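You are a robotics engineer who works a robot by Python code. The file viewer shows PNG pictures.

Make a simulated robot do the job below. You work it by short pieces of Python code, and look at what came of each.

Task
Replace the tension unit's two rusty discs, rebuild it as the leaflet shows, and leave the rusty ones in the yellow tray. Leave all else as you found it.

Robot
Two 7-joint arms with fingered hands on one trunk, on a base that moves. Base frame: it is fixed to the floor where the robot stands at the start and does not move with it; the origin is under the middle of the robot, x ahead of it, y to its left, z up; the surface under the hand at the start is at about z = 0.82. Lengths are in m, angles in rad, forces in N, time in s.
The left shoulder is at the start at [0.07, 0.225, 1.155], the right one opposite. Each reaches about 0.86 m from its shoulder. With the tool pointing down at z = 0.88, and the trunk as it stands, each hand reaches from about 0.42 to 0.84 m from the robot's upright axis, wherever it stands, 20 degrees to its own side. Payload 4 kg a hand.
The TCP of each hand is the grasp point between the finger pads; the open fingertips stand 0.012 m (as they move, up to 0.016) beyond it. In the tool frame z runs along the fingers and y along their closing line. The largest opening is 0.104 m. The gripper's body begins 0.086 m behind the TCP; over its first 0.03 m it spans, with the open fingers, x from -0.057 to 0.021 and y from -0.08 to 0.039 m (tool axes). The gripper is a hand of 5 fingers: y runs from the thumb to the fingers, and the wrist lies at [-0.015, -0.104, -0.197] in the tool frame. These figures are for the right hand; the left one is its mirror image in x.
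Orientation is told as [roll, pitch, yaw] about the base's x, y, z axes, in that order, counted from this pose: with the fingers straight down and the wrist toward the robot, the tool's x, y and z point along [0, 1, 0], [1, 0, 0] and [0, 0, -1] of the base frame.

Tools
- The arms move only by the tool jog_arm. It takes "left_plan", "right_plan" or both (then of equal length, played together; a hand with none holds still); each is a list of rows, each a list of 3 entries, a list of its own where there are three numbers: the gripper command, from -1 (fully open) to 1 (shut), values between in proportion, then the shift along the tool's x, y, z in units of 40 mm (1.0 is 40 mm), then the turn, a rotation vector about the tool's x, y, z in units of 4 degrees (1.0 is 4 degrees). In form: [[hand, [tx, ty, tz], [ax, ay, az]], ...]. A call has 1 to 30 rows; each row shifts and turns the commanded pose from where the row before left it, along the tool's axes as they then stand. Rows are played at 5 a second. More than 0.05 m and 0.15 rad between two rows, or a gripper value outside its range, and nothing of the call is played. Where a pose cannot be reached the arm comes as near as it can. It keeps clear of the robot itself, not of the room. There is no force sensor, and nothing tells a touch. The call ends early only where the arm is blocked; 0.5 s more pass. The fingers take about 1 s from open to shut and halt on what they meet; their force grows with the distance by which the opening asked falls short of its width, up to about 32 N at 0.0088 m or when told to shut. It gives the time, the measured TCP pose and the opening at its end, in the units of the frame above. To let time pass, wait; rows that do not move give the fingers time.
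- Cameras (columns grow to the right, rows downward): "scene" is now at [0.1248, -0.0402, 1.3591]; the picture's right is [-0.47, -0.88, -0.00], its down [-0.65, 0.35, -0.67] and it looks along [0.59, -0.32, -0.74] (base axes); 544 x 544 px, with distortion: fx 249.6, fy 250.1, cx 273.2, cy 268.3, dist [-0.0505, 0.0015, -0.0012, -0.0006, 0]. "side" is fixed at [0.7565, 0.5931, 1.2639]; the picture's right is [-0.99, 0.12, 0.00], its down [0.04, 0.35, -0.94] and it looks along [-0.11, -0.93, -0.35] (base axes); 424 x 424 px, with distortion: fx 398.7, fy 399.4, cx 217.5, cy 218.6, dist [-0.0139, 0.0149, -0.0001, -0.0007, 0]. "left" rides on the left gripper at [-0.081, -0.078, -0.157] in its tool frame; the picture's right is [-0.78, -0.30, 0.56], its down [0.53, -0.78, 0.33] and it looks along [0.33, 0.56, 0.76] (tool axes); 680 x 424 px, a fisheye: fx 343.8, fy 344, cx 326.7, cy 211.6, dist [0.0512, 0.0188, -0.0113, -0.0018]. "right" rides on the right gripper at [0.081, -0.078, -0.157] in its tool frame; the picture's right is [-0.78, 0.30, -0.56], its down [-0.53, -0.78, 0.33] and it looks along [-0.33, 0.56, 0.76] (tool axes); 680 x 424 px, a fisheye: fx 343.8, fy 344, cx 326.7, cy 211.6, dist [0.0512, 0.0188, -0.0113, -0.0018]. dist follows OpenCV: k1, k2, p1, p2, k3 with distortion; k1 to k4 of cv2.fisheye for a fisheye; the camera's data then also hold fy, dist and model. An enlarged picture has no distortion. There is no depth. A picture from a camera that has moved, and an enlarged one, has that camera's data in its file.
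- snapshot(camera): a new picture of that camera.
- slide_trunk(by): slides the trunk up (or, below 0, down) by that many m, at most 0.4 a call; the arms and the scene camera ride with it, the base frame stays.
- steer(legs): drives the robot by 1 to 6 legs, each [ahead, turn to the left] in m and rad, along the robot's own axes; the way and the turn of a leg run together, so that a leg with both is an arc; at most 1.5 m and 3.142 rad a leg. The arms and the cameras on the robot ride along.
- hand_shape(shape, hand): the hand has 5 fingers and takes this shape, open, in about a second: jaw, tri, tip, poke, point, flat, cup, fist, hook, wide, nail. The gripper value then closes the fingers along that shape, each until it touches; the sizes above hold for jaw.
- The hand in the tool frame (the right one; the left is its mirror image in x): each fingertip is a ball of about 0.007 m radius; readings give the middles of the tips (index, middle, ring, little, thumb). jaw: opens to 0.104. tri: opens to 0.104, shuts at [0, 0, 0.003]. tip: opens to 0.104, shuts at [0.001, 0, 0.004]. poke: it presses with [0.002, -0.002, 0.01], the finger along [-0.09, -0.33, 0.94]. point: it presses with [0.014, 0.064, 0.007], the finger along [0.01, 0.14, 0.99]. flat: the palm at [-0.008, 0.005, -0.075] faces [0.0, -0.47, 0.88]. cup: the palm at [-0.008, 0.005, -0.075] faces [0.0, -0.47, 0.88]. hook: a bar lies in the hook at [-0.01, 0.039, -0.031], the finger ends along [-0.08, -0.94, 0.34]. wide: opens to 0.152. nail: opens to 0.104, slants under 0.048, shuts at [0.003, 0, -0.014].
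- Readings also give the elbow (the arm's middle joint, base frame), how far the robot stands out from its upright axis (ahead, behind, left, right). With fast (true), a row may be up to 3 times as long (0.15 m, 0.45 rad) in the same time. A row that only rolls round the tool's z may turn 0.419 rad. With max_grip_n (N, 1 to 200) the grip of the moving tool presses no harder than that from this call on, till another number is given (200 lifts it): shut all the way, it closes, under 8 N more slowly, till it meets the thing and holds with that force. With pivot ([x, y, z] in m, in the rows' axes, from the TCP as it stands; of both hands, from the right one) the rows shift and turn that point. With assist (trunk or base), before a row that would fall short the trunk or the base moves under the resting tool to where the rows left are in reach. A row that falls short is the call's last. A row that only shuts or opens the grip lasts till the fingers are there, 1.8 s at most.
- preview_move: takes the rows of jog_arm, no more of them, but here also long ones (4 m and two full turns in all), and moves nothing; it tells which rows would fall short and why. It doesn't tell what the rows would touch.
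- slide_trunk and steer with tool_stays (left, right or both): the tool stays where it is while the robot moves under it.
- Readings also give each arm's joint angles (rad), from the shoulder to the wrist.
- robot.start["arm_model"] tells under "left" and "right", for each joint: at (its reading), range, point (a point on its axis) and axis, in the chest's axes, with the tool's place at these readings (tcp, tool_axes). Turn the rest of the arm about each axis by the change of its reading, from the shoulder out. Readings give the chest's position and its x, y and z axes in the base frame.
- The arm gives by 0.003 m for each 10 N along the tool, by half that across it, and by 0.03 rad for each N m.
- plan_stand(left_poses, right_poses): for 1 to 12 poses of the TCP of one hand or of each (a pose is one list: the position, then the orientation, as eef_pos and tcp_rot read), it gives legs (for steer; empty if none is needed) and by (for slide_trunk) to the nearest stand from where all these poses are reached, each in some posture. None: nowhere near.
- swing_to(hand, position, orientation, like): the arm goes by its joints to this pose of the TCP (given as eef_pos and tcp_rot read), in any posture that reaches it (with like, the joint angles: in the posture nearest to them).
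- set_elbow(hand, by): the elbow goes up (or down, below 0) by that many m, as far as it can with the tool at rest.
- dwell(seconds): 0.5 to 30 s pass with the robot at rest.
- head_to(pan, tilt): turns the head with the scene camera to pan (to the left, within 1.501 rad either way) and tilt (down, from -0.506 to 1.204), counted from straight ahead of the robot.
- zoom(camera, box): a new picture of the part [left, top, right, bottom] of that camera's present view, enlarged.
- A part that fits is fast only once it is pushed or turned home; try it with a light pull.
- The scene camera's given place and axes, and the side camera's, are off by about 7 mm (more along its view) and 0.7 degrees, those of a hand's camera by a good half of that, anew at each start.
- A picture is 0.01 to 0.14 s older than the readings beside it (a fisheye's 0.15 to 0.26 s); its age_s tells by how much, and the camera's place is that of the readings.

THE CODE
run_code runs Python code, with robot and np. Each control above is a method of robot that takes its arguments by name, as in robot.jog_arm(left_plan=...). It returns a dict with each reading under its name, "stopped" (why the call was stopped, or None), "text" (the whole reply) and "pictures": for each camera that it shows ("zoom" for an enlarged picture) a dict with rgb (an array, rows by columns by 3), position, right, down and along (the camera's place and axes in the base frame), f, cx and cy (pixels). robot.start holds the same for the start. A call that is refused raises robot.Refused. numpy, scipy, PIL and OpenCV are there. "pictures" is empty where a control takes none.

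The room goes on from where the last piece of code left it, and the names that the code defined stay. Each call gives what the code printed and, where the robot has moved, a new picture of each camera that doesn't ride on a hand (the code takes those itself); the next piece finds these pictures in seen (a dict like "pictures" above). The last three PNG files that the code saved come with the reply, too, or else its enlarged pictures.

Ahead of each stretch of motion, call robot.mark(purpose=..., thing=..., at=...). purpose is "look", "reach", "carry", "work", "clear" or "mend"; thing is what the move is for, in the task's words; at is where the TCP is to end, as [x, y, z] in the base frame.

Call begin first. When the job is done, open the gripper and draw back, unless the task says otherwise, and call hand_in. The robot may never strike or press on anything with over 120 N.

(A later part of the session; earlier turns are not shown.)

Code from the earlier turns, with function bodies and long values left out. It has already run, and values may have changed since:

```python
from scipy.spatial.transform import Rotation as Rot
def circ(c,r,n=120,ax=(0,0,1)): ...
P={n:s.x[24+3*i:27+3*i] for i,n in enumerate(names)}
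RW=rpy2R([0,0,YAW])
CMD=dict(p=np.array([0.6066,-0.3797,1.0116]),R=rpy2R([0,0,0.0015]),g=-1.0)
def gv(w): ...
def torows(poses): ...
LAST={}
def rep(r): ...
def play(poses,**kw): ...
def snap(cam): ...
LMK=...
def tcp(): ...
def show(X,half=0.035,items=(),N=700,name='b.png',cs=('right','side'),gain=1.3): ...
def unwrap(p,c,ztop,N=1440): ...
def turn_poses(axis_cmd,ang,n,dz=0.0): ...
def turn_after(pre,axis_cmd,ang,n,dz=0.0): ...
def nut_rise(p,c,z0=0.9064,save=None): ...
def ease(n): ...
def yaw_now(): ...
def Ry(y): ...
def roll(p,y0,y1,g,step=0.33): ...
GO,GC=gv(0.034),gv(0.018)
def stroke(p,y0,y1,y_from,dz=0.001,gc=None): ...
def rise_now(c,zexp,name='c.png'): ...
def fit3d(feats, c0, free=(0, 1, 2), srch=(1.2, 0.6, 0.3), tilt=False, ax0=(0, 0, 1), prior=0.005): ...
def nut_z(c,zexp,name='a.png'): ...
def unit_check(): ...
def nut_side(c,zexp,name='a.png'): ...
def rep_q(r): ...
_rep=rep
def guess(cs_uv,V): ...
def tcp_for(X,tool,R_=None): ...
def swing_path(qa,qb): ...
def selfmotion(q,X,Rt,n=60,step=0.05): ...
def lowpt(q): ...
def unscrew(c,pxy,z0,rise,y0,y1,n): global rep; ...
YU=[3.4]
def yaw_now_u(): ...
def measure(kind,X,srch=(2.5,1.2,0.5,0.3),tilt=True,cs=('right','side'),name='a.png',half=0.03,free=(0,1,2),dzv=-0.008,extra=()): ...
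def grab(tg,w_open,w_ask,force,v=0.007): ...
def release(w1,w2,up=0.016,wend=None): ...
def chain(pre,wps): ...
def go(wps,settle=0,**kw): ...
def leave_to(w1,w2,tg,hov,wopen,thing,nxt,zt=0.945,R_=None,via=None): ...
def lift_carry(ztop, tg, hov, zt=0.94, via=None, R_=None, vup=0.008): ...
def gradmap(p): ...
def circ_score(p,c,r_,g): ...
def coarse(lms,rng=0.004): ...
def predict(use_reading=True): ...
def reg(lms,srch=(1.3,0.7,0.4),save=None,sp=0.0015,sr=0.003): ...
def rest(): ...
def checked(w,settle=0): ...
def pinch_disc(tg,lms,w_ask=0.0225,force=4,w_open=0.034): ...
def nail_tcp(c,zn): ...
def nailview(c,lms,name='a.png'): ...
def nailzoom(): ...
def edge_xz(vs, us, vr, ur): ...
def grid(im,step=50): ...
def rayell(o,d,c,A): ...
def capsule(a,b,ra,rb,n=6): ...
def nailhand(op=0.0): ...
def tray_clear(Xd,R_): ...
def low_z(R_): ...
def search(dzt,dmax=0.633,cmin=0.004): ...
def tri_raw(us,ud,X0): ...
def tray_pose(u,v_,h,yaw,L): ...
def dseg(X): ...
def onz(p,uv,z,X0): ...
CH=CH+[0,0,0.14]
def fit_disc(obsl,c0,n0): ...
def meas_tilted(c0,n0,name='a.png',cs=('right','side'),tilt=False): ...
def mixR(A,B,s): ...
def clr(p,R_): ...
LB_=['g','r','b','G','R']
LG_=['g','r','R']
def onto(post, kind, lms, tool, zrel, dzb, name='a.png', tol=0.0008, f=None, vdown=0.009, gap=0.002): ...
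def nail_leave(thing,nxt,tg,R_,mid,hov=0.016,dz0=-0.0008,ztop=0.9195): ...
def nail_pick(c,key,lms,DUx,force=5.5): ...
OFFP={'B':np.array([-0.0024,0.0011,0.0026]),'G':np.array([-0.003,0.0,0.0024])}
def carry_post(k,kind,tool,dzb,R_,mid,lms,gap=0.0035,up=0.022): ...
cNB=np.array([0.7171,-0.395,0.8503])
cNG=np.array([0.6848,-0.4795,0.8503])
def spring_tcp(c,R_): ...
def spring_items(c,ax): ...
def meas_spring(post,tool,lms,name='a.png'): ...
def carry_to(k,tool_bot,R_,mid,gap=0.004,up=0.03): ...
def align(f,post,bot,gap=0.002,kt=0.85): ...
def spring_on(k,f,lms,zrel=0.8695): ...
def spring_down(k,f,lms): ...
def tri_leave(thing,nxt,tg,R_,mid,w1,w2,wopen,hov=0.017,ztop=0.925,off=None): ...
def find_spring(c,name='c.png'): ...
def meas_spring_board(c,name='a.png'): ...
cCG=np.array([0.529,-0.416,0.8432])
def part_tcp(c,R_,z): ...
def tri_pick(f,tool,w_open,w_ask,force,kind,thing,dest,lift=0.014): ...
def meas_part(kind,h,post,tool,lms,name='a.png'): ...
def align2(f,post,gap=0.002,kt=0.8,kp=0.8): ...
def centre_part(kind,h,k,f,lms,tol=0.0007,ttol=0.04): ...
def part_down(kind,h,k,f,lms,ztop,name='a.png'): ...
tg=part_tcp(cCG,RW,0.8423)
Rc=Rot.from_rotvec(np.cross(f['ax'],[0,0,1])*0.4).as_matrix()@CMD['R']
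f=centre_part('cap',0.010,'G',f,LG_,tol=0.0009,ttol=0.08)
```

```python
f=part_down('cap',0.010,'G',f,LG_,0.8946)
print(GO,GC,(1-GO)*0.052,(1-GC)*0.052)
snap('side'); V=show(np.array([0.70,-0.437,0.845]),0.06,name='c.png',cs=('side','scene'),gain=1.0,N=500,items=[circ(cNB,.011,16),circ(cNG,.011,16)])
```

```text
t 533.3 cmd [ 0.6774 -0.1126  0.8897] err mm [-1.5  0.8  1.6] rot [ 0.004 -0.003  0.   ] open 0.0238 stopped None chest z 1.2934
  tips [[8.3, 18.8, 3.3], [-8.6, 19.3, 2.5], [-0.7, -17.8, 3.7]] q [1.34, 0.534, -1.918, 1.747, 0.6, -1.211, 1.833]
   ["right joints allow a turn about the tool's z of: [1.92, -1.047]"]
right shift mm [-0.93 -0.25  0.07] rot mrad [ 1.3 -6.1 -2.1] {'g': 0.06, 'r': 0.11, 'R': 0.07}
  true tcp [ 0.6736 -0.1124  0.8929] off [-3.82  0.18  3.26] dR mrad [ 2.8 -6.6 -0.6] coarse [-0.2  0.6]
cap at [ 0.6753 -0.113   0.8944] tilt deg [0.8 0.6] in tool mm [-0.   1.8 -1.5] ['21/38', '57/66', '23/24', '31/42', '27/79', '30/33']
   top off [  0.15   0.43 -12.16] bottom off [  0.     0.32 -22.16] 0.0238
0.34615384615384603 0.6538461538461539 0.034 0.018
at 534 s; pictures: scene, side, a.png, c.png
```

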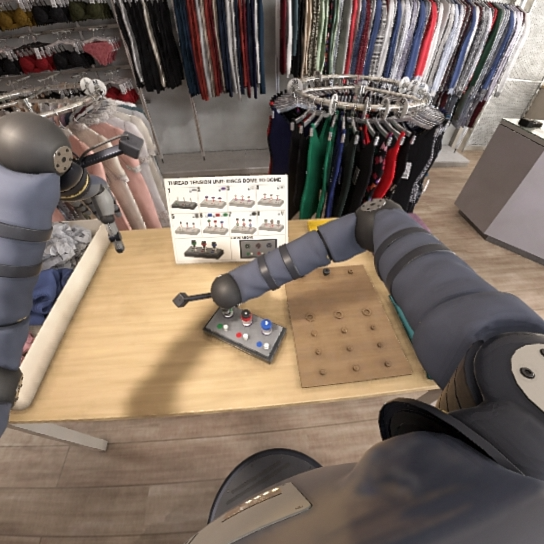

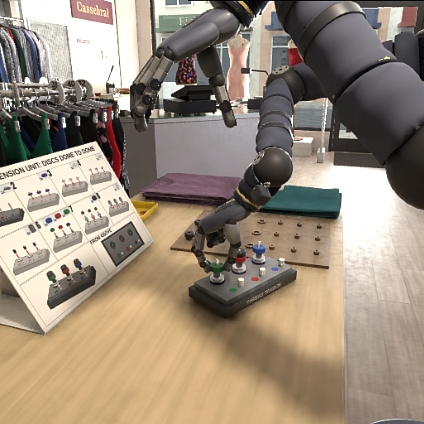

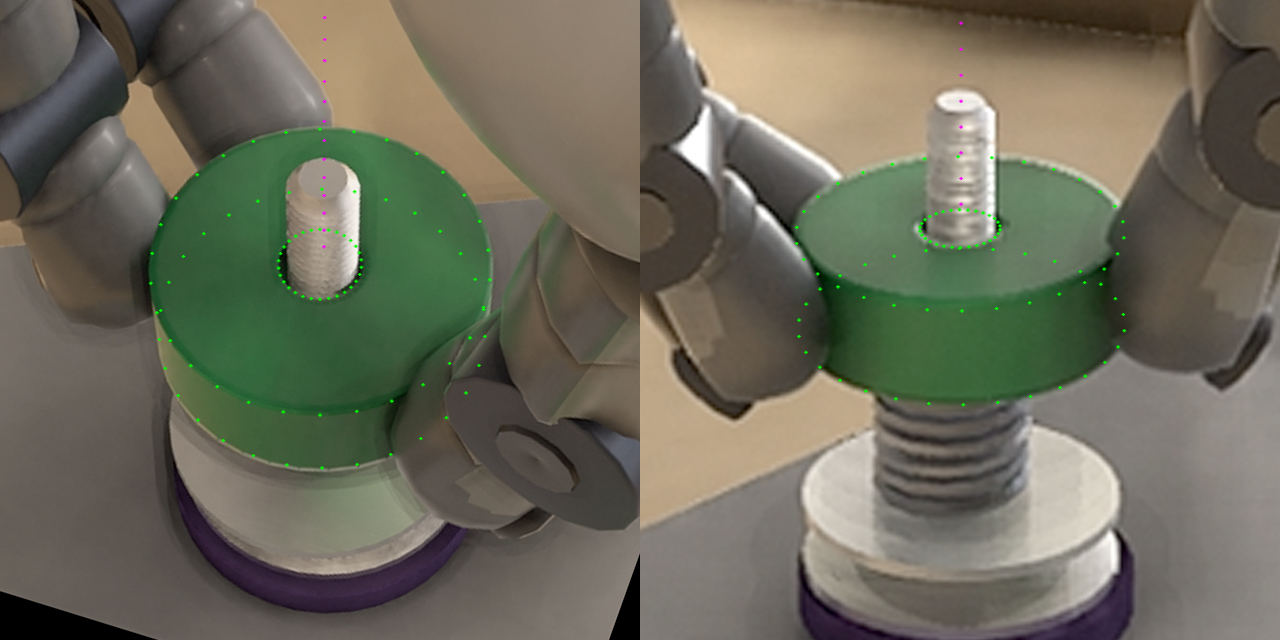

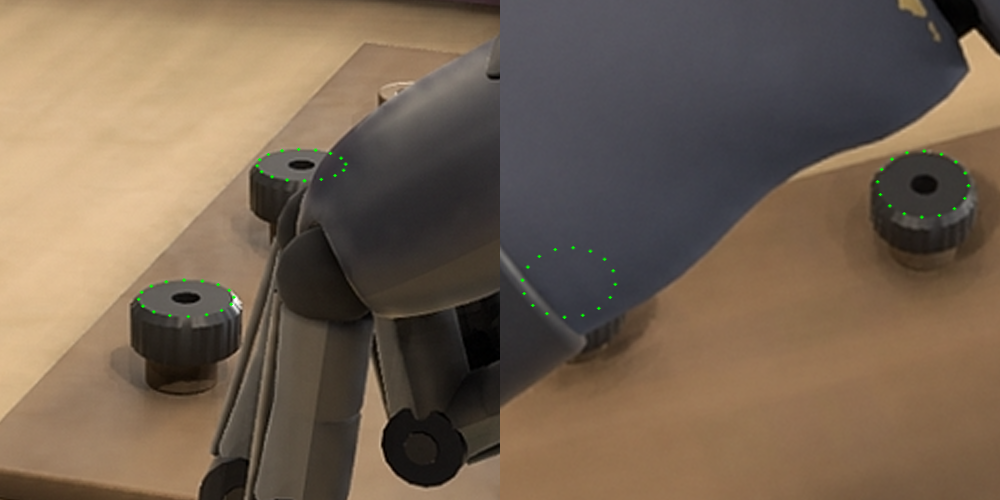

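```python
tg=part_tcp(cNB,RW,0.8479)
tri_leave('green cap','nut',tg,RW,[dict(p=[0.695,-0.25,0.93],v=0.045,c=0.04)],0.03,0.037,0.036,ztop=0.925,off=np.array([-0.0028,0.0,0.0028]),hov=0.018)
predict(); t,Rt=tcp()
f=measure('nut',cNB,tilt=False,name='a.png',half=0.035,dzv=-0.003)
V=show(np.r_[P['R'][:2],0.882],0.085,name='b.png',cs=('side',),gain=1.0,N=900)
def pv_roll(k,y_in,ys):
    q=np.r_[P[k][:2],0.905]+[0.0025,0,-0.002]; p0=CMD['p']
    ps=[(p0+[0,0,0.05],CMD['R'],0.6)]
    n=6
    for i in range(1,n+1): ps.append(((p0+[0,0,0.05])*(1-i/n)+(q+[0,0,0.03])*i/n,Ry(-0.25+(y_in+0.25)*i/n),0.6))
    ps.append((q,Ry(y_in),0.6)); y=y_in
    for y2 in ys:
        m=int(np.ceil(abs(y2-y)/1.0)); ps+=[(q,Ry(y+(y2-y)*i/m),0.6) for i in range(1,m+1)]; y=y2
    print(k,y_in,ys,len(ps),robot.preview_move(right_plan=torows(ps))['text'].split('right fingertips')[0][:330])
pv_roll('B',3.2,[-1.3]); pv_roll('B',1.4,[-1.3,3.2]); pv_roll('B',1.4,[3.9]); pv_roll('G',3.2,[-1.3]); pv_roll('G',1.4,[-1.3,3.2]); pv_roll('G',1.4,[-1.8])
```

```text
t 535.3 cmd [ 0.6774 -0.1126  0.8897] err mm [-1.5  0.9  1.6] rot [ 0.004 -0.003  0.   ] open 0.0374 stopped None chest z 1.2934
  tips [[8.9, 25.2, 4.9], [-8.3, 24.4, 2.4], [-0.8, -26.4, 2.6]] q [1.34, 0.534, -1.918, 1.747, 0.6, -1.211, 1.833]
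   ["right joints allow a turn about the tool's z of: [1.92, -1.047]"]
t 538.5 cmd [ 0.719  -0.3951  0.8631] err mm [-1.1 -0.9  1.6] rot [ 0.004 -0.     0.005] open 0.0378 stopped None chest z 1.2957
  tips [[8.9, 25.2, 4.9], [-8.3, 24.4, 2.4], [-0.8, -26.4, 2.6]] q [1.337, 1.004, -1.984, 1.47, 0.686, -0.613, 1.36]
   ["right joints allow a turn about the tool's z of: [2.094, -0.349]"]
nut at [ 0.717  -0.3956  0.85  ] tilt deg [0. 0.] in tool mm [ 0.   1.4 16.2] ['27/48', '11/32', '12/20', '62/85', '75/90', '6/21']
B 3.2 [-1.3] 13 every row is in reach

B 1.4 [-1.3, 3.2] 16 every row is in reach

B 1.4 [3.9] 11 every row is in reach

G 3.2 [-1.3] 13 every row is in reach

G 1.4 [-1.3, 3.2] 16 every row is in reach

G 1.4 [-1.8] 12 every row is in reach
at 539 s; pictures: scene, side, a.png, b.png
```

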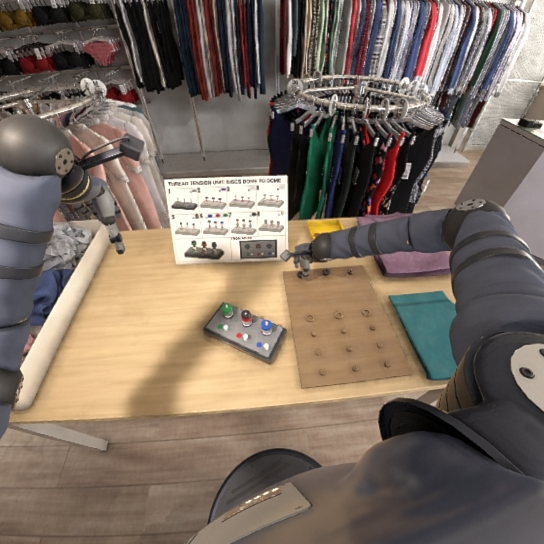

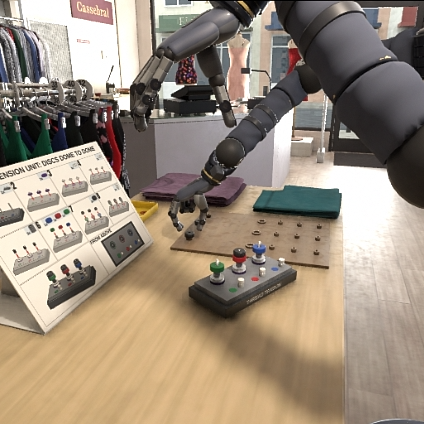

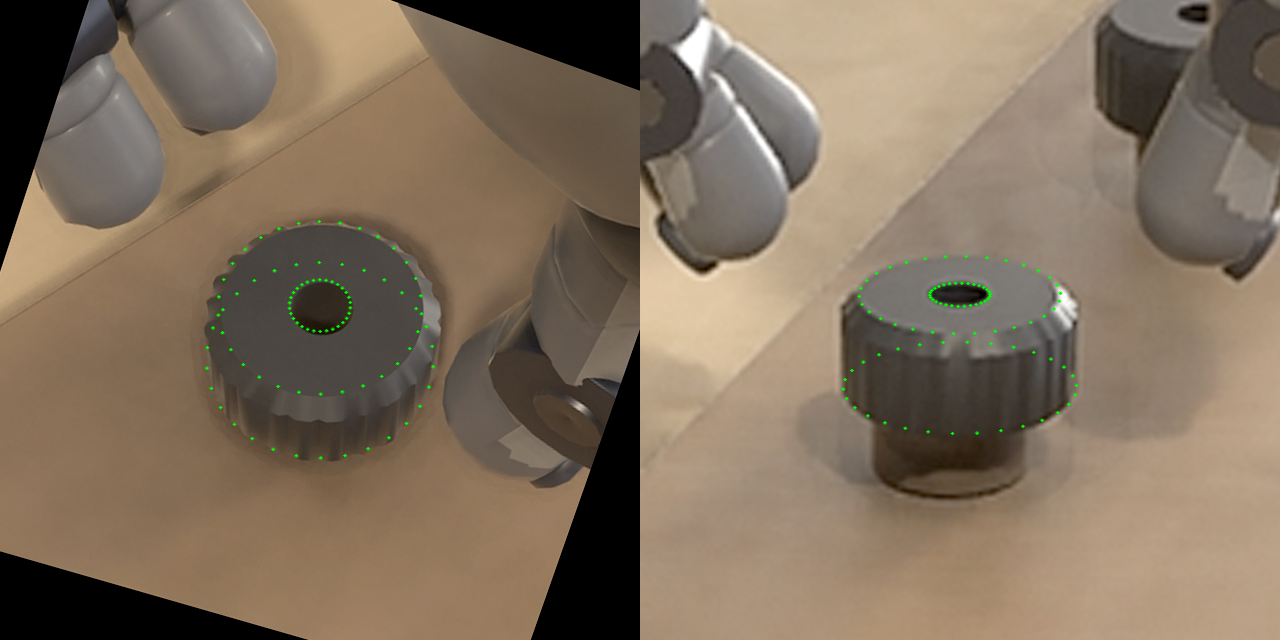

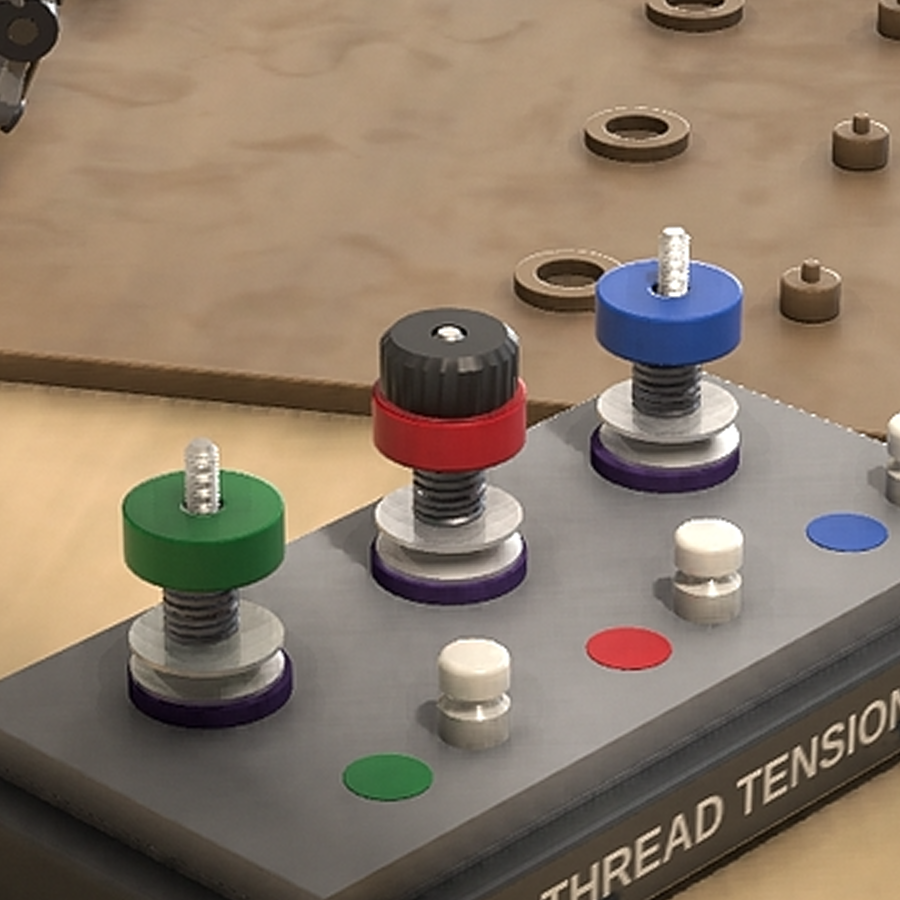

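```python
robot.mark(purpose='reach',thing='nut',at=tg.tolist())
b4=np.array(LAST['right_eef_pos'])
r=robot.slide_trunk(by=-0.14,tool_stays='both'); LAST.clear(); LAST.update(r); CH=CH-[0,0,0.14]
print(r['text'])
print(np.round((np.array(r['right_eef_pos'])-b4)*1000,1),np.round((np.array(r['right_eef_pos'])-CMD['p'])*1000,1))
rest(); snap('side'); predict(); t,Rt=tcp()
f=measure('nut',cNB,tilt=False,name='a.png',half=0.035,dzv=-0.003)
print(robot.preview_move(right_plan=[[CMD['g'],[0,0,0],[0,0,0]]])['text'])
```

```text
time: 541.8
left_eef_pos: [0.7371, 0.0477, 1.1958]
left_tcp_rot: [0.0, 0.002, 0.001]
left_opening: 0.1038
left_shape: jaw
left_fingertips: [[-0.0058, 0.0573, 0.0027], [0.011, 0.0589, 0.0042], [0.028, 0.0603, 0.0002], [0.0427, 0.0571, -0.018], [0.0001, -0.0589, 0.0022]]
left_joint angles: [1.56, 0.108, -0.709, 1.37, 0.675, -2.012, 0.745]
left_elbow: [0.5289, 0.2462, 1.1673]
right_eef_pos: [0.7182, -0.3955, 0.8654]
right_tcp_rot: [0.002, 0.001, -0.245]
right_opening: 0.0378
right_shape: tri
right_fingertips: [[0.0089, 0.0252, 0.0049], [-0.0083, 0.0244, 0.0024], [-0.0252, -0.0071, -0.0558], [-0.0349, -0.0085, -0.0625], [-0.0008, -0.0264, 0.0026]]
right_joint angles: [1.656, 1.154, -1.963, 1.695, 0.974, -0.855, 1.087]
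right_elbow: [0.3505, -0.5182, 1.16]
trunk travel left (down, up): [-0.65, 0.29]
robot x, y, heading: [0.1278, -0.0003, 0.001]
stands out: [0.685, 0.27, 0.322, 0.591]
chest position: [0.1294, -0.0004, 1.1549]
chest axes: [[1.0, 0.0013, -0.0004], [-0.0013, 1.0, 0.0002], [0.0004, -0.0002, 1.0]]
head pan, tilt: [-0.492, 0.833]
[0.3 0.4 0.4] [-0.8 -0.4  2.3]
nut at [ 0.717  -0.3939  0.8507] tilt deg [0. 0.] in tool mm [ 1.5  0.7 15.7] ['49/68', '53/53', '12/16', '60/84', '73/90', '8/21']
every row is in reach
right fingertips at the last pose, as now bent (base frame): [[0.745, -0.393, 0.862], [0.74, -0.409, 0.863], [0.705, -0.418, 0.922], [0.702, -0.428, 0.928], [0.693, -0.389, 0.863]]
at 542 s; pictures: scene, side, a.png
```

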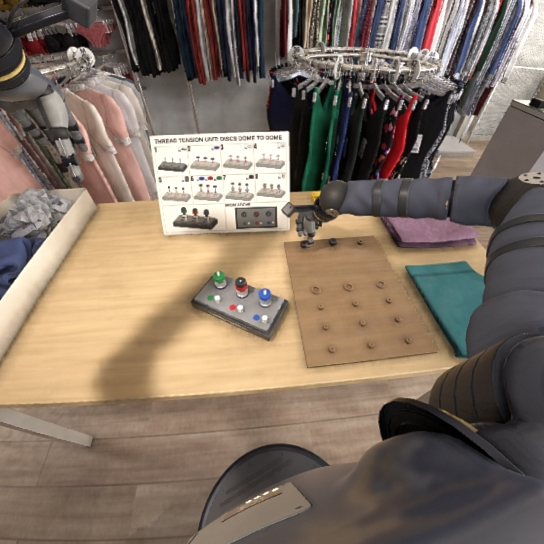

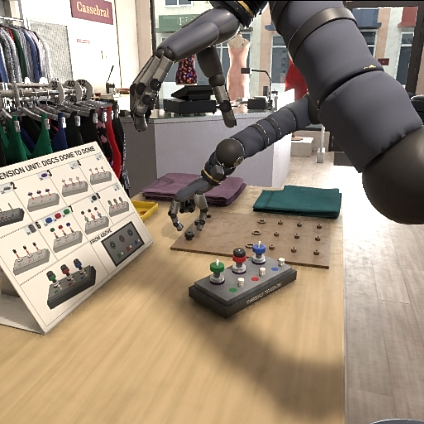

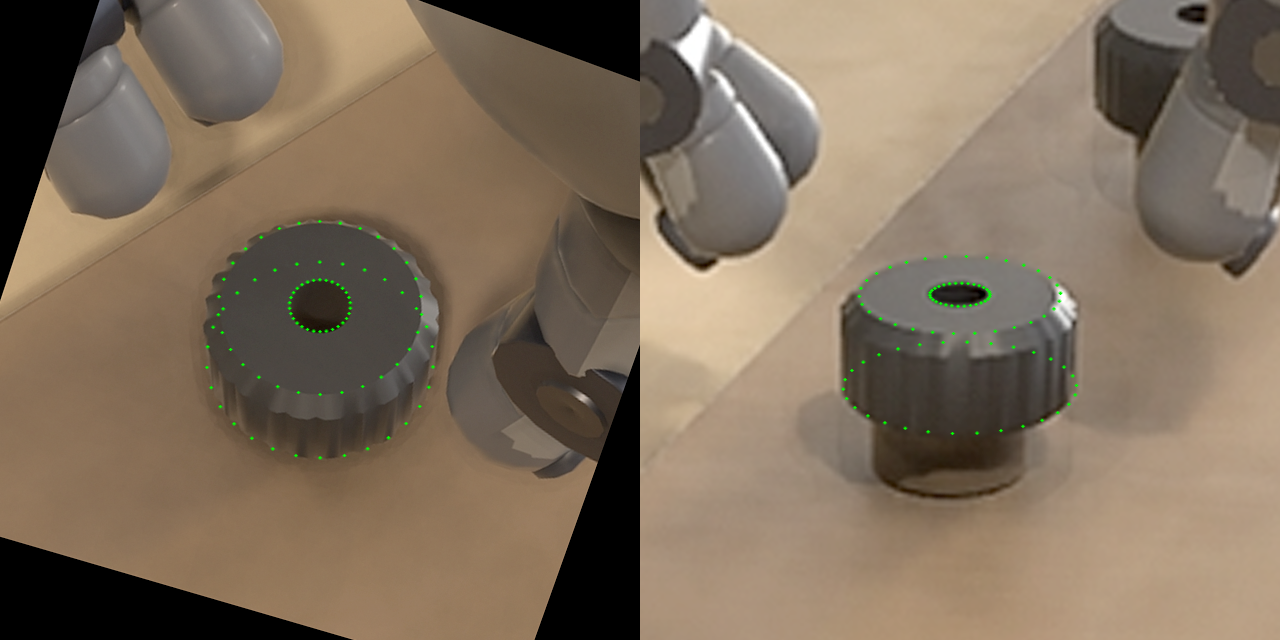

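```python
f['tool']=np.array([0.0007,0.001,0.016])
f=tri_pick(f,np.array([0.0003,0.0009,-0.0024]),0.033,0.018,10,'nut','nut',np.r_[P['B'][:2],0.908],lift=0.015)
print(f['tool'],f['ax'])
```

```text
t 545.1 cmd [ 0.7192 -0.3947  0.8447] err mm [-0.6 -1.1  1.8] rot [ 0.004 -0.     0.003] open 0.023 stopped None chest z 1.1549
  tips [[7.6, 16.6, 2.3], [-9.2, 16.8, 2.5], [0.2, -16.2, 2.6]] q [1.611, 1.14, -1.967, 1.674, 0.935, -0.822, 1.121]
   ["right joints allow a turn about the tool's z of: [2.618, -0.524]"]
0.023
t 546.1 cmd [ 0.7192 -0.3947  0.8597] err mm [-0.1 -1.5  2.9] rot [ 0.004 -0.     0.005] open 0.023 stopped None chest z 1.1549
  tips [[7.6, 16.6, 2.3], [-9.2, 16.8, 2.5], [0.2, -16.2, 2.6]] q [1.637, 1.152, -1.951, 1.691, 0.965, -0.853, 1.091]
   ["right joints allow a turn about the tool's z of: [2.618, -2.269]"]
nut at [ 0.7185 -0.3962  0.8661] tilt deg [ 0.4 -0.7] in tool mm [-0.3  1.7 -2.5] ['76/80', '53/53', '14/21', '42/78', '46/88', '1/17']
0.023
[-0.0003  0.0017 -0.0025] [ 0.0068 -0.0123  0.9999]
at 547 s; pictures: scene, side, a.png
```

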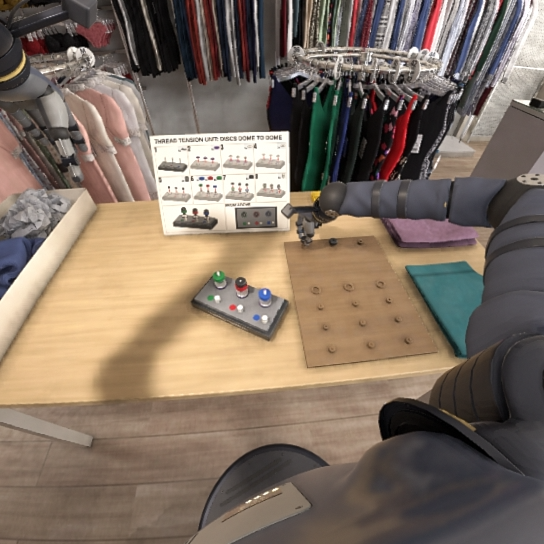

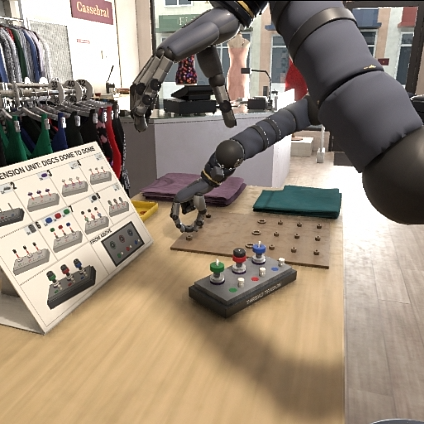

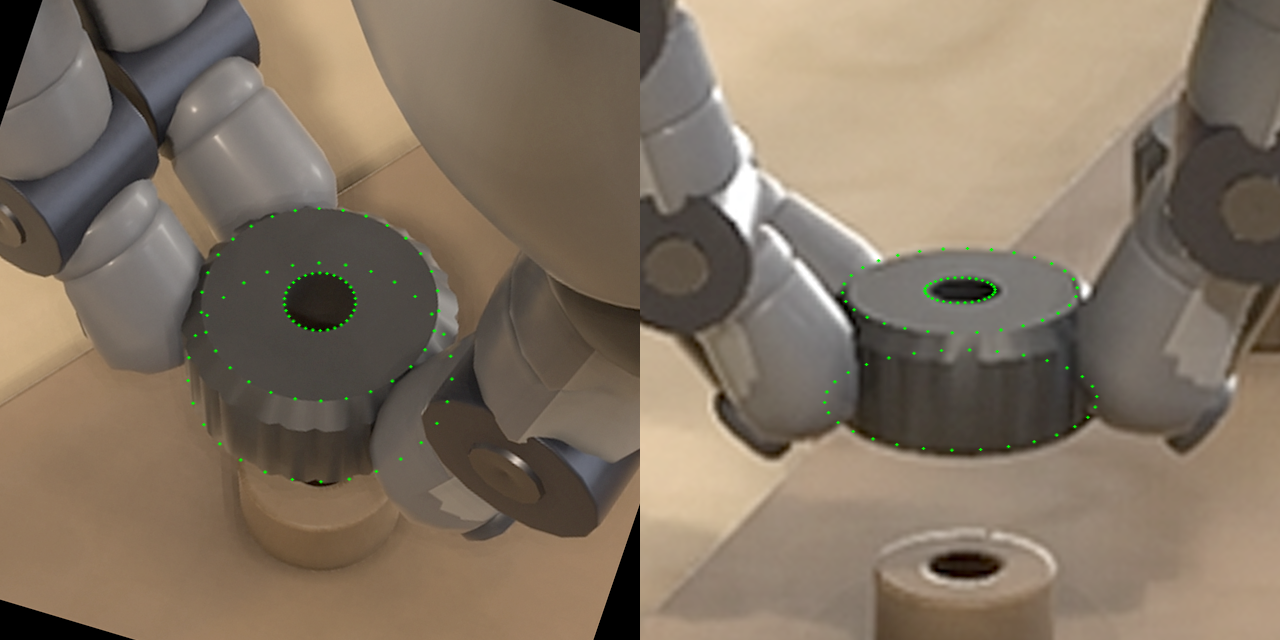

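```python
OFFP['B']=np.array([-0.0024,0.0002,0.0024])
YN=0.0
carry_to('B',f['tool']+[0,0,0.012],Ry(YN),[dict(p=[0.62,-0.275,0.935],v=0.04,c=0.05)],gap=0.003)
f=meas_part('nut',0.012,P['B'],f['tool'],LB_,'c.png')
f=centre_part('nut',0.012,'B',f,LB_,tol=0.0006,ttol=0.06)
```

```text
t 549.6 cmd [ 0.5728 -0.1887  0.9167] err mm [-1.5 -1.1  2. ] rot [-0.     0.005  0.004] open 0.0221 stopped None chest z 1.1558
  tips [[7.6, 16.6, 2.3], [-9.2, 16.8, 2.5], [-0.7, -15.7, 1.6]] q [1.714, 1.026, -1.89, 2.389, 0.824, -1.293, 1.513]
   ["right joints allow a turn about the tool's z of: [1.571, -4.189]"]
right shift mm [1.16 0.31 0.31] rot mrad [-1.   4.3  0.3] {'g': 0.09, 'r': 0.04, 'b': 0.03, 'G': 0.09, 'R': 0.04}
  true tcp [ 0.5694 -0.188   0.9202] off [-3.4   0.72  3.45] dR mrad [0.5 3.8 1.8] coarse [ 0.6 -1.2]
nut at [ 0.5711 -0.1888  0.9225] tilt deg [0.6 0.7] in tool mm [-0.8  1.7 -2.3] ['74/78', '54/54', '13/21', '69/82', '84/90', '5/23']
   top off [-0.97  0.01 15.87] bottom off [-1.1  -0.14  3.87] 0.0221
t 550.8 cmd [ 0.5737 -0.1886  0.9148] err mm [-0.1 -0.9  2.4] rot [-0.     0.005  0.004] open 0.0221 stopped None chest z 1.1558
  tips [[7.6, 16.6, 2.3], [-9.2, 16.8, 2.5], [-0.7, -15.7, 1.6]] q [1.709, 1.026, -1.892, 2.384, 0.819, -1.288, 1.513]
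   ["right joints allow a turn about the tool's z of: [1.571, -4.189]"]
right shift mm [1.02 0.21 0.29] rot mrad [-0.9  4.1  0.3] {'g': 0.08, 'r': 0.04, 'b': 0.03, 'G': 0.09, 'R': 0.04}
  true tcp [ 0.5704 -0.1885  0.9183] off [-3.26  0.12  3.48] dR mrad [0.6 3.6 1.8] coarse [1. 0.]
nut at [ 0.5722 -0.189   0.9205] tilt deg [0.5 0.8] in tool mm [-0.5  1.7 -2.2] ['77/79', '54/54', '13/19', '66/83', '86/90', '5/24']
   top off [ 0.06 -0.22 13.93] bottom off [-0.05 -0.4   1.93] 0.0221
at 551 s; pictures: scene, side, c.png, b.png
```

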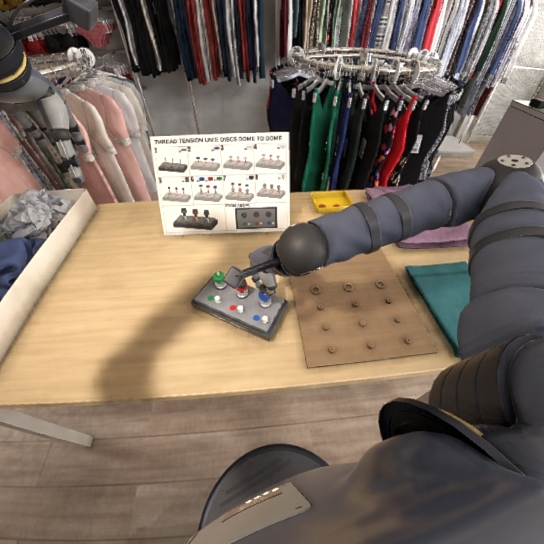

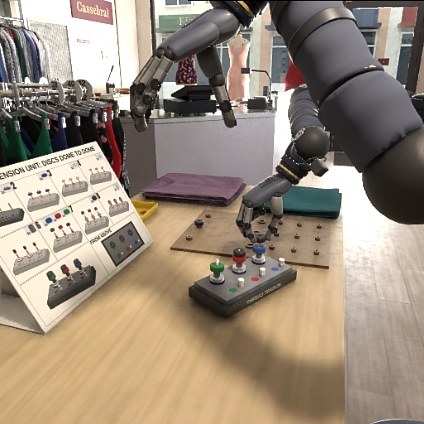

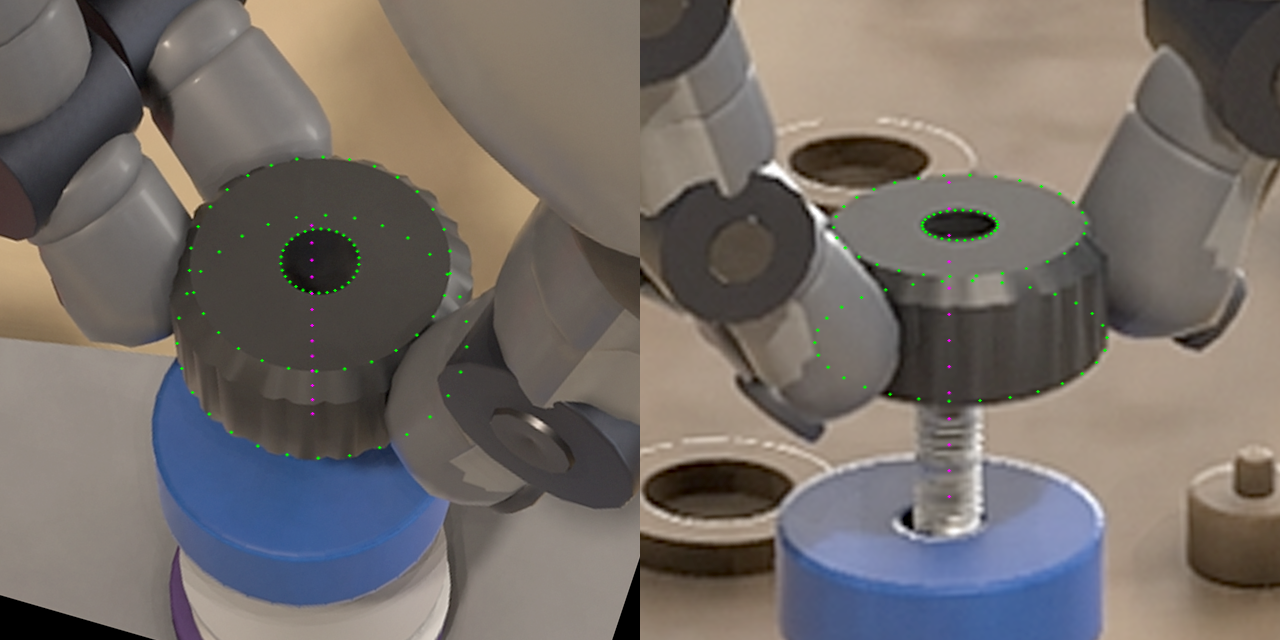

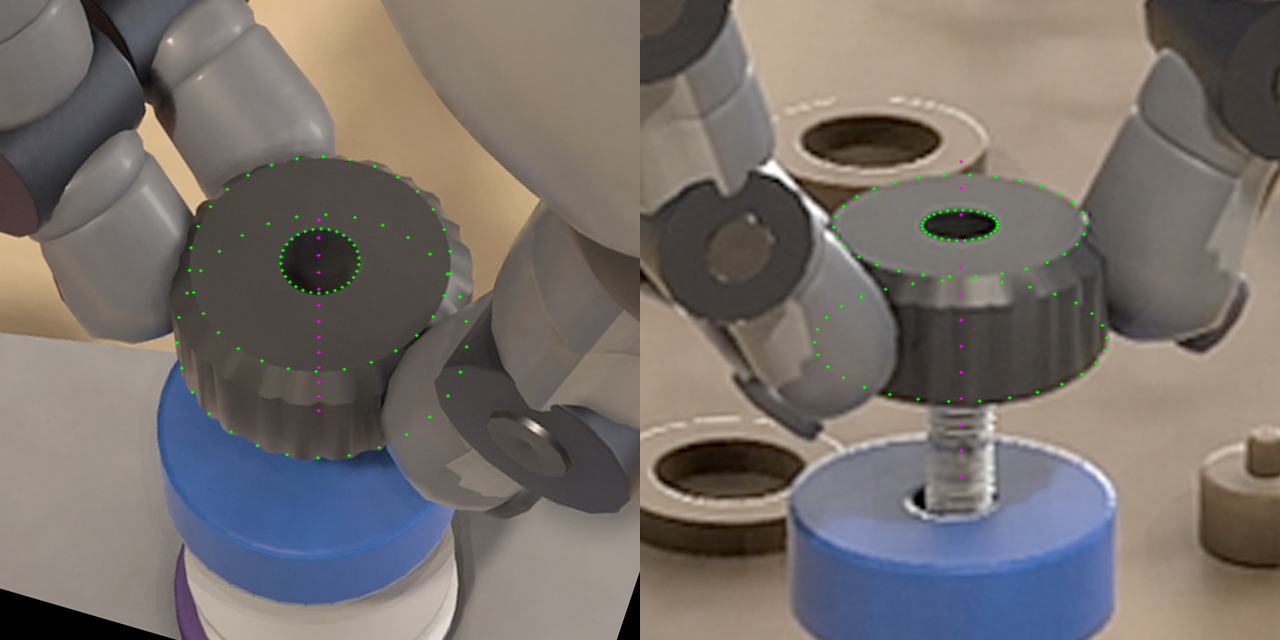

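```python
f=part_down('nut',0.012,'B',f,LB_,0.9093)
```

```text
t 552.3 cmd [ 0.5737 -0.1884  0.9036] err mm [-1.2 -0.1  4.1] rot [-0.     0.005  0.004] open 0.022 stopped None chest z 1.1522
  tips [[7.6, 16.6, 2.3], [-9.2, 16.8, 2.5], [-0.2, -16.2, 1.7]] q [1.726, 1.019, -1.936, 2.381, 0.799, -1.269, 1.532]
   ["right joints allow a turn about the tool's z of: [1.571, -4.189]"]
right shift mm [ 0.94  0.28 -0.01] rot mrad [-1.2  3.2  0.9] {'g': 0.09, 'r': 0.06, 'b': 0.04, 'G': 0.07, 'R': 0.02}
  true tcp [ 0.5705 -0.1884  0.9082] off [-3.22 -0.    4.54] dR mrad [0.3 2.7 2.4] coarse [0.4 0.4]
nut at [ 0.5721 -0.1888  0.9104] tilt deg [-0.2  0. ] in tool mm [-0.4  1.6 -2.3] ['74/77', '54/54', '12/18', '70/84', '80/90', '4/22']
   top off [ 0.03 -0.02  3.86] bottom off [ 0.06 -0.02 -8.14] 0.022
at 553 s; pictures: scene, side, a.png
```

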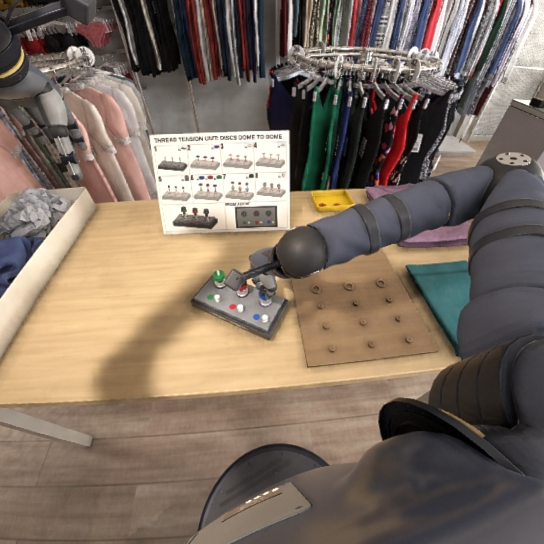

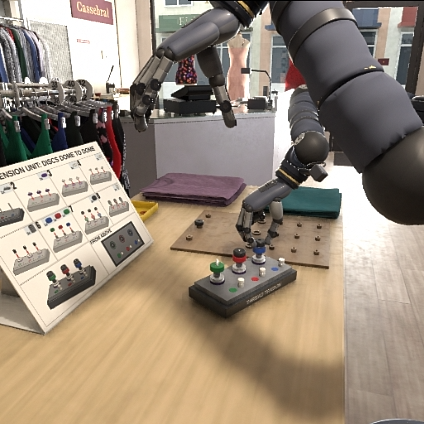

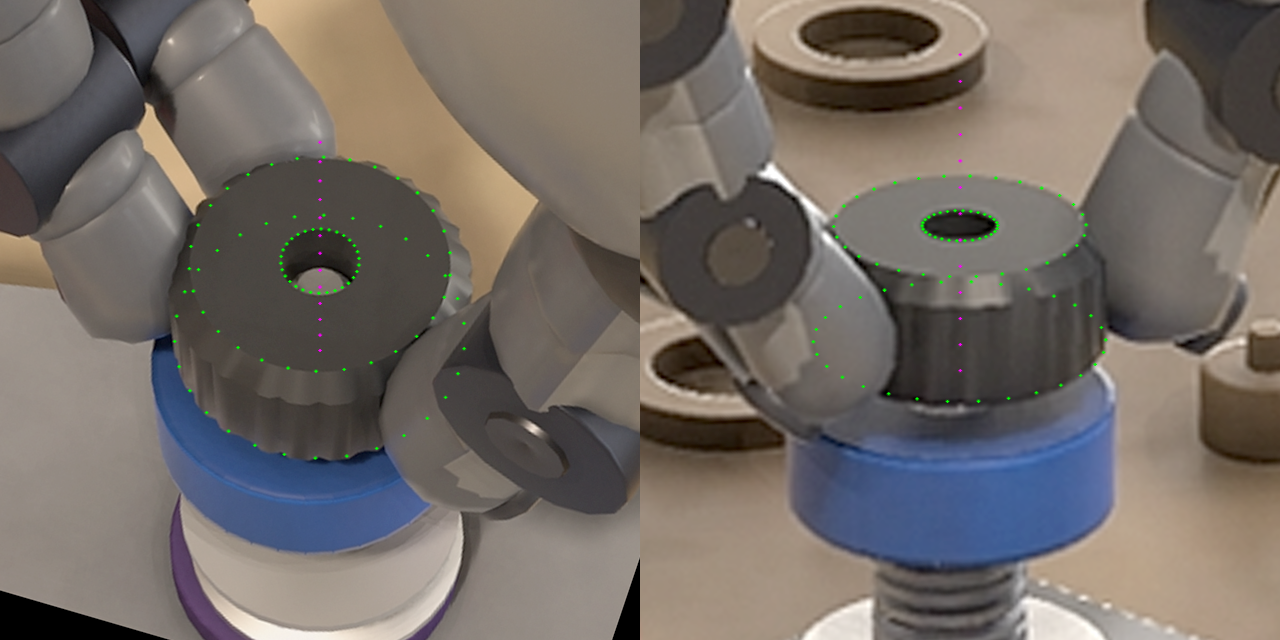

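```python
robot.mark(purpose='work',thing='nut',at=np.r_[P['B'][:2],0.9045].tolist())
def first_turn(y_in,y_end,tool):
    p0=CMD['p'].copy(); c=p0+Ry(y_in)@np.r_[tool[:2],0]; n=int(np.ceil(abs(y_end-y_in)/0.135+1.5)); ps=[]
    dR=CMD['R']@Ry(y_in).T
    for s in ease(n):
        y=y_in+(y_end-y_in)*s; Rr=mixR(dR,np.eye(3),s)@Ry(y); ps.append((c-Ry(y)@np.r_[tool[:2],0]+[0,0,-0.0003*s],Rr,GC))
    pv=robot.preview_move(right_plan=torows(ps))['text']; assert pv.startswith('every'),pv
    play(ps,max_grip_n=12); YU[0]=y_end
first_turn(YN,-1.3,f['tool']); rest()
m,q_=nut_side(P['B'],0.9102); print('rise',m*1000,q_,'expected',4-1.3/6.283)
pB=np.array([0.5745,-0.189,0.9064+m-0.002-0.003])
ps=stroke(pB,3.55,-1.3,YU[0],dz=-0.0008); print(len(ps))
print(robot.preview_move(right_plan=torows(ps[:30]))['text'][:300])
```

```text
t 555.7 cmd [ 0.5753 -0.1871  0.9033] err mm [-0.4 -1.2  3.6] rot [-0.003 -0.002 -0.003] open 0.0216 stopped None chest z 1.1558
  tips [[7.6, 16.6, 2.3], [-9.2, 16.8, 2.5], [-0.2, -16.2, 1.7]] q [1.78, 0.545, -1.979, 2.068, 1.37, -1.836, 2.798]
   ["right joints allow a turn about the tool's z of: [0.175, -2.094]"]
rise 3.8553592842107687 ['5/6', '64/68'] expected 3.7930924717491643
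36
every row is in reach
right fingertips at the last pose, as now bent (base frame): [[0.586, -0.177, 0.904], [0.593, -0.193, 0.904], [0.578, -0.215, 0.973], [0.582, -0.226, 0.978], [0.559, -0.195, 0.905]]
at 556 s; pictures: scene, side, a.png
```

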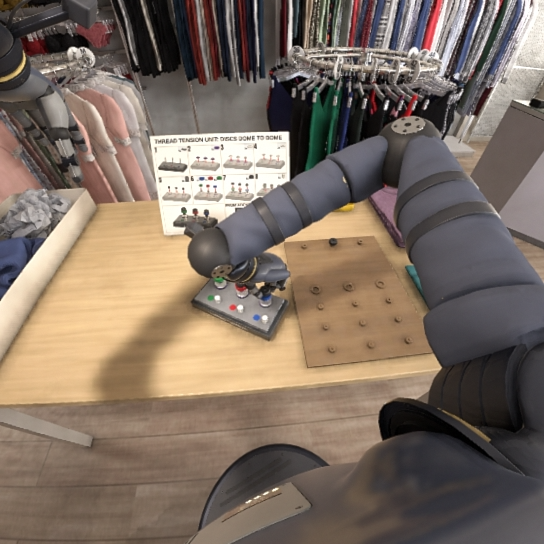

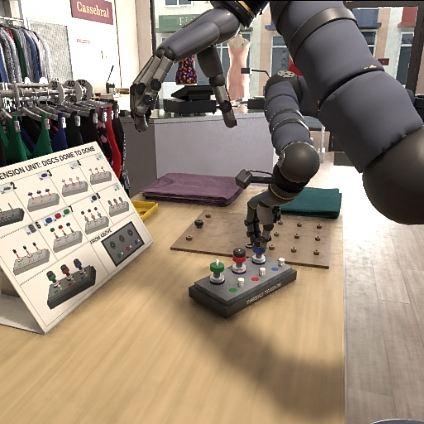

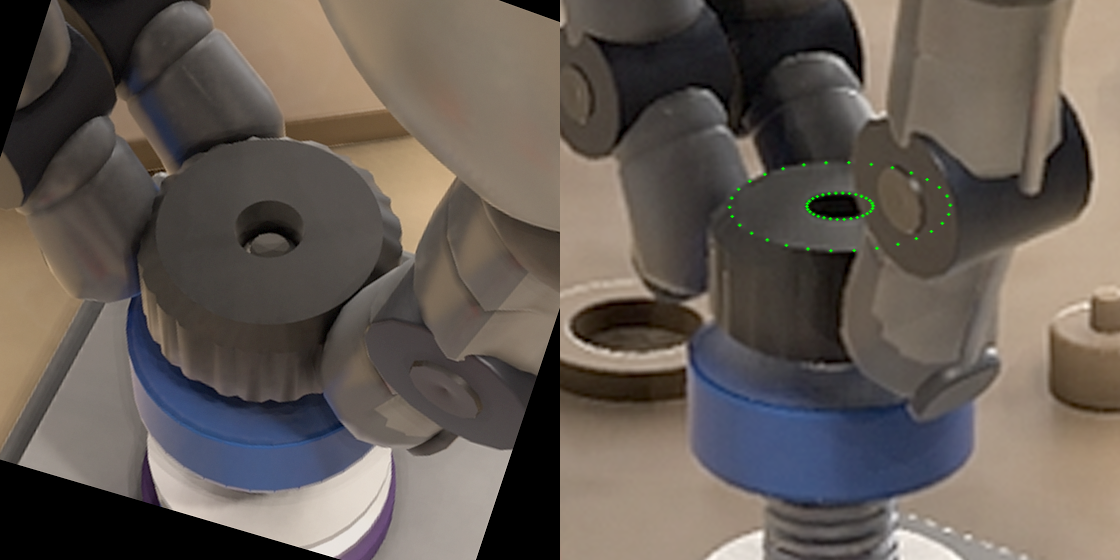

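```python
def screw_stroke(k,pxy,rise,y0,y1,offz=0.003):
    global rep
    p=np.r_[pxy,0.9064+rise-0.0019-offz]; dz=-(y0-y1)/(2*np.pi)*0.001
    a=[(CMD['p'].copy(),CMD['R'],GO),(p.copy(),CMD['R'],GO)]+roll(p,YU[0],y0,GO,0.41)+[(p.copy(),Ry(y0),gv(0.025)),(p.copy(),Ry(y0),GC),(p+[0,0,dz],Ry(y0),GC)]
    b=roll(p+[0,0,dz],y0,y1,GC)
    pv=robot.preview_move(right_plan=torows(a))['text']; assert pv.startswith('every'),pv
    rep=rep_q
    try:
        r=play(a,max_grip_n=12); YU[0]=y0; s='open %.4f q %s err %s'%(r['right_opening'],r['right_joint angles'],np.round((np.array(r['right_eef_pos'])-CMD['p'])*1000,1))
        pv=robot.preview_move(right_plan=torows(b))['text']; assert pv.startswith('every'),pv
        r=play(b); YU[0]=y1
    finally: rep=_rep
    exp=max(rise+dz,0); m,q_=nut_side(P[k],0.9064+exp)
    print('t',r['time'],s,'| end open',r['right_opening'],'err',np.round((np.array(r['right_eef_pos'])-CMD['p'])*1000,1),r['right_joint angles'],'expected %.2f measured %.2f'%(exp*1000,m*1000),q_)
    return exp,m
rise=0.00382
exp,m=screw_stroke('B',(0.5745,-0.189),rise,3.55,-1.3)
unit_check()
```

```text
t 566.7 open 0.0197 q [1.726, 0.532, -1.953, 1.59, 2.066, -1.81, -2.55] err [-0.5 -0.4  3. ] | end open 0.0207 err [-0.8 -0.4  2.6] [1.808, 0.545, -2.0, 2.073, 1.386, -1.819, 2.8] expected 3.05 measured 3.11 ['10/11', '57/66']
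[('g', [0.02, -0.08], 90), ('r', [0.07, -0.24], 90), ('b', [0.01, -0.29], 90), ('G', [0.07, -0.04], 90), ('R', [0.11, -0.09], 73)]
at 567 s; pictures: scene, side, a.png
```

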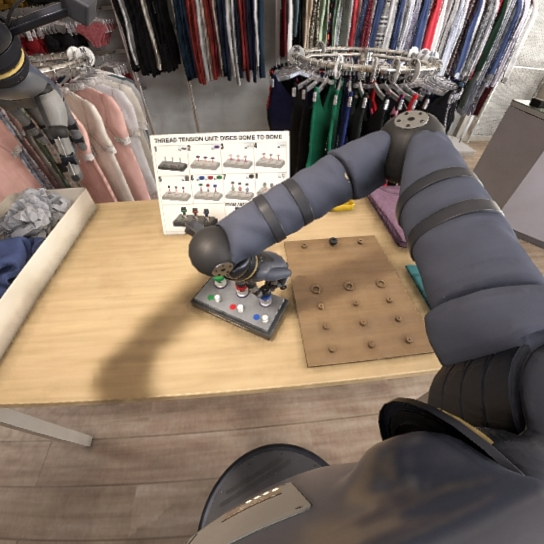

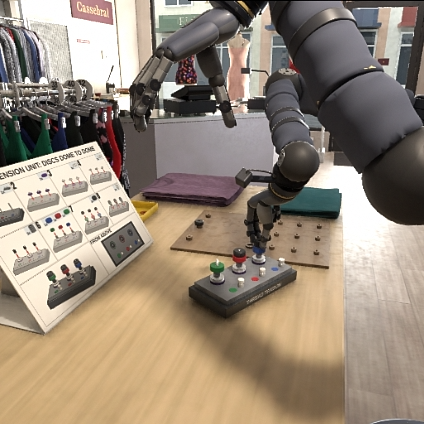

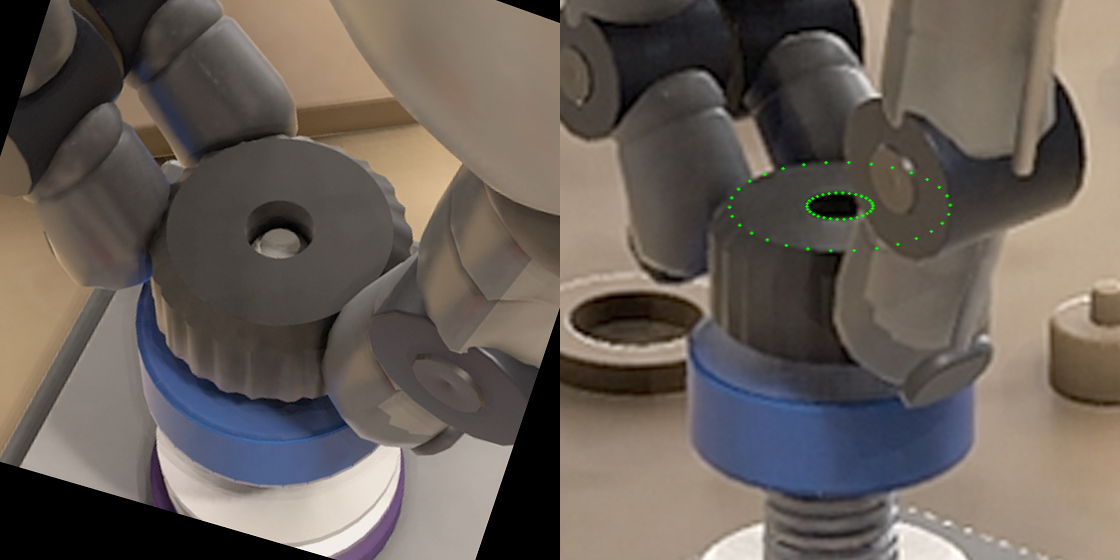

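```python
rise=0.00308
for i in range(2):
    exp,m=screw_stroke('B',(0.5745,-0.189),rise,3.55,-1.3)
    assert abs(exp-m)<0.0004
    rise=0.5*(exp+m)
unit_check(); print(rise)
```

```text
t 577.2 open 0.0213 q [1.703, 0.539, -1.916, 1.59, 2.049, -1.827, -2.536] err [ 0.  -0.1  3.3] | end open 0.0209 err [-1.6  0.6  3. ] [1.796, 0.55, -1.984, 2.077, 1.377, -1.829, 2.793] expected 2.31 measured 2.33 ['9/11', '43/65']
t 587.6 open 0.0204 q [1.709, 0.538, -1.927, 1.59, 2.053, -1.822, -2.539] err [0.4 0.  4.6] | end open 0.0211 err [0.3 0.1 3. ] [1.794, 0.553, -1.984, 2.075, 1.377, -1.826, 2.789] expected 1.55 measured 1.54 ['7/10', '44/66']
[('g', [0.02, -0.08], 90), ('r', [0.07, -0.24], 90), ('b', [0.0, -0.3], 90), ('G', [0.06, -0.04], 90), ('R', [0.1, -0.09], 72)]
0.001543952380341602
at 588 s; pictures: scene, side, a.png
```

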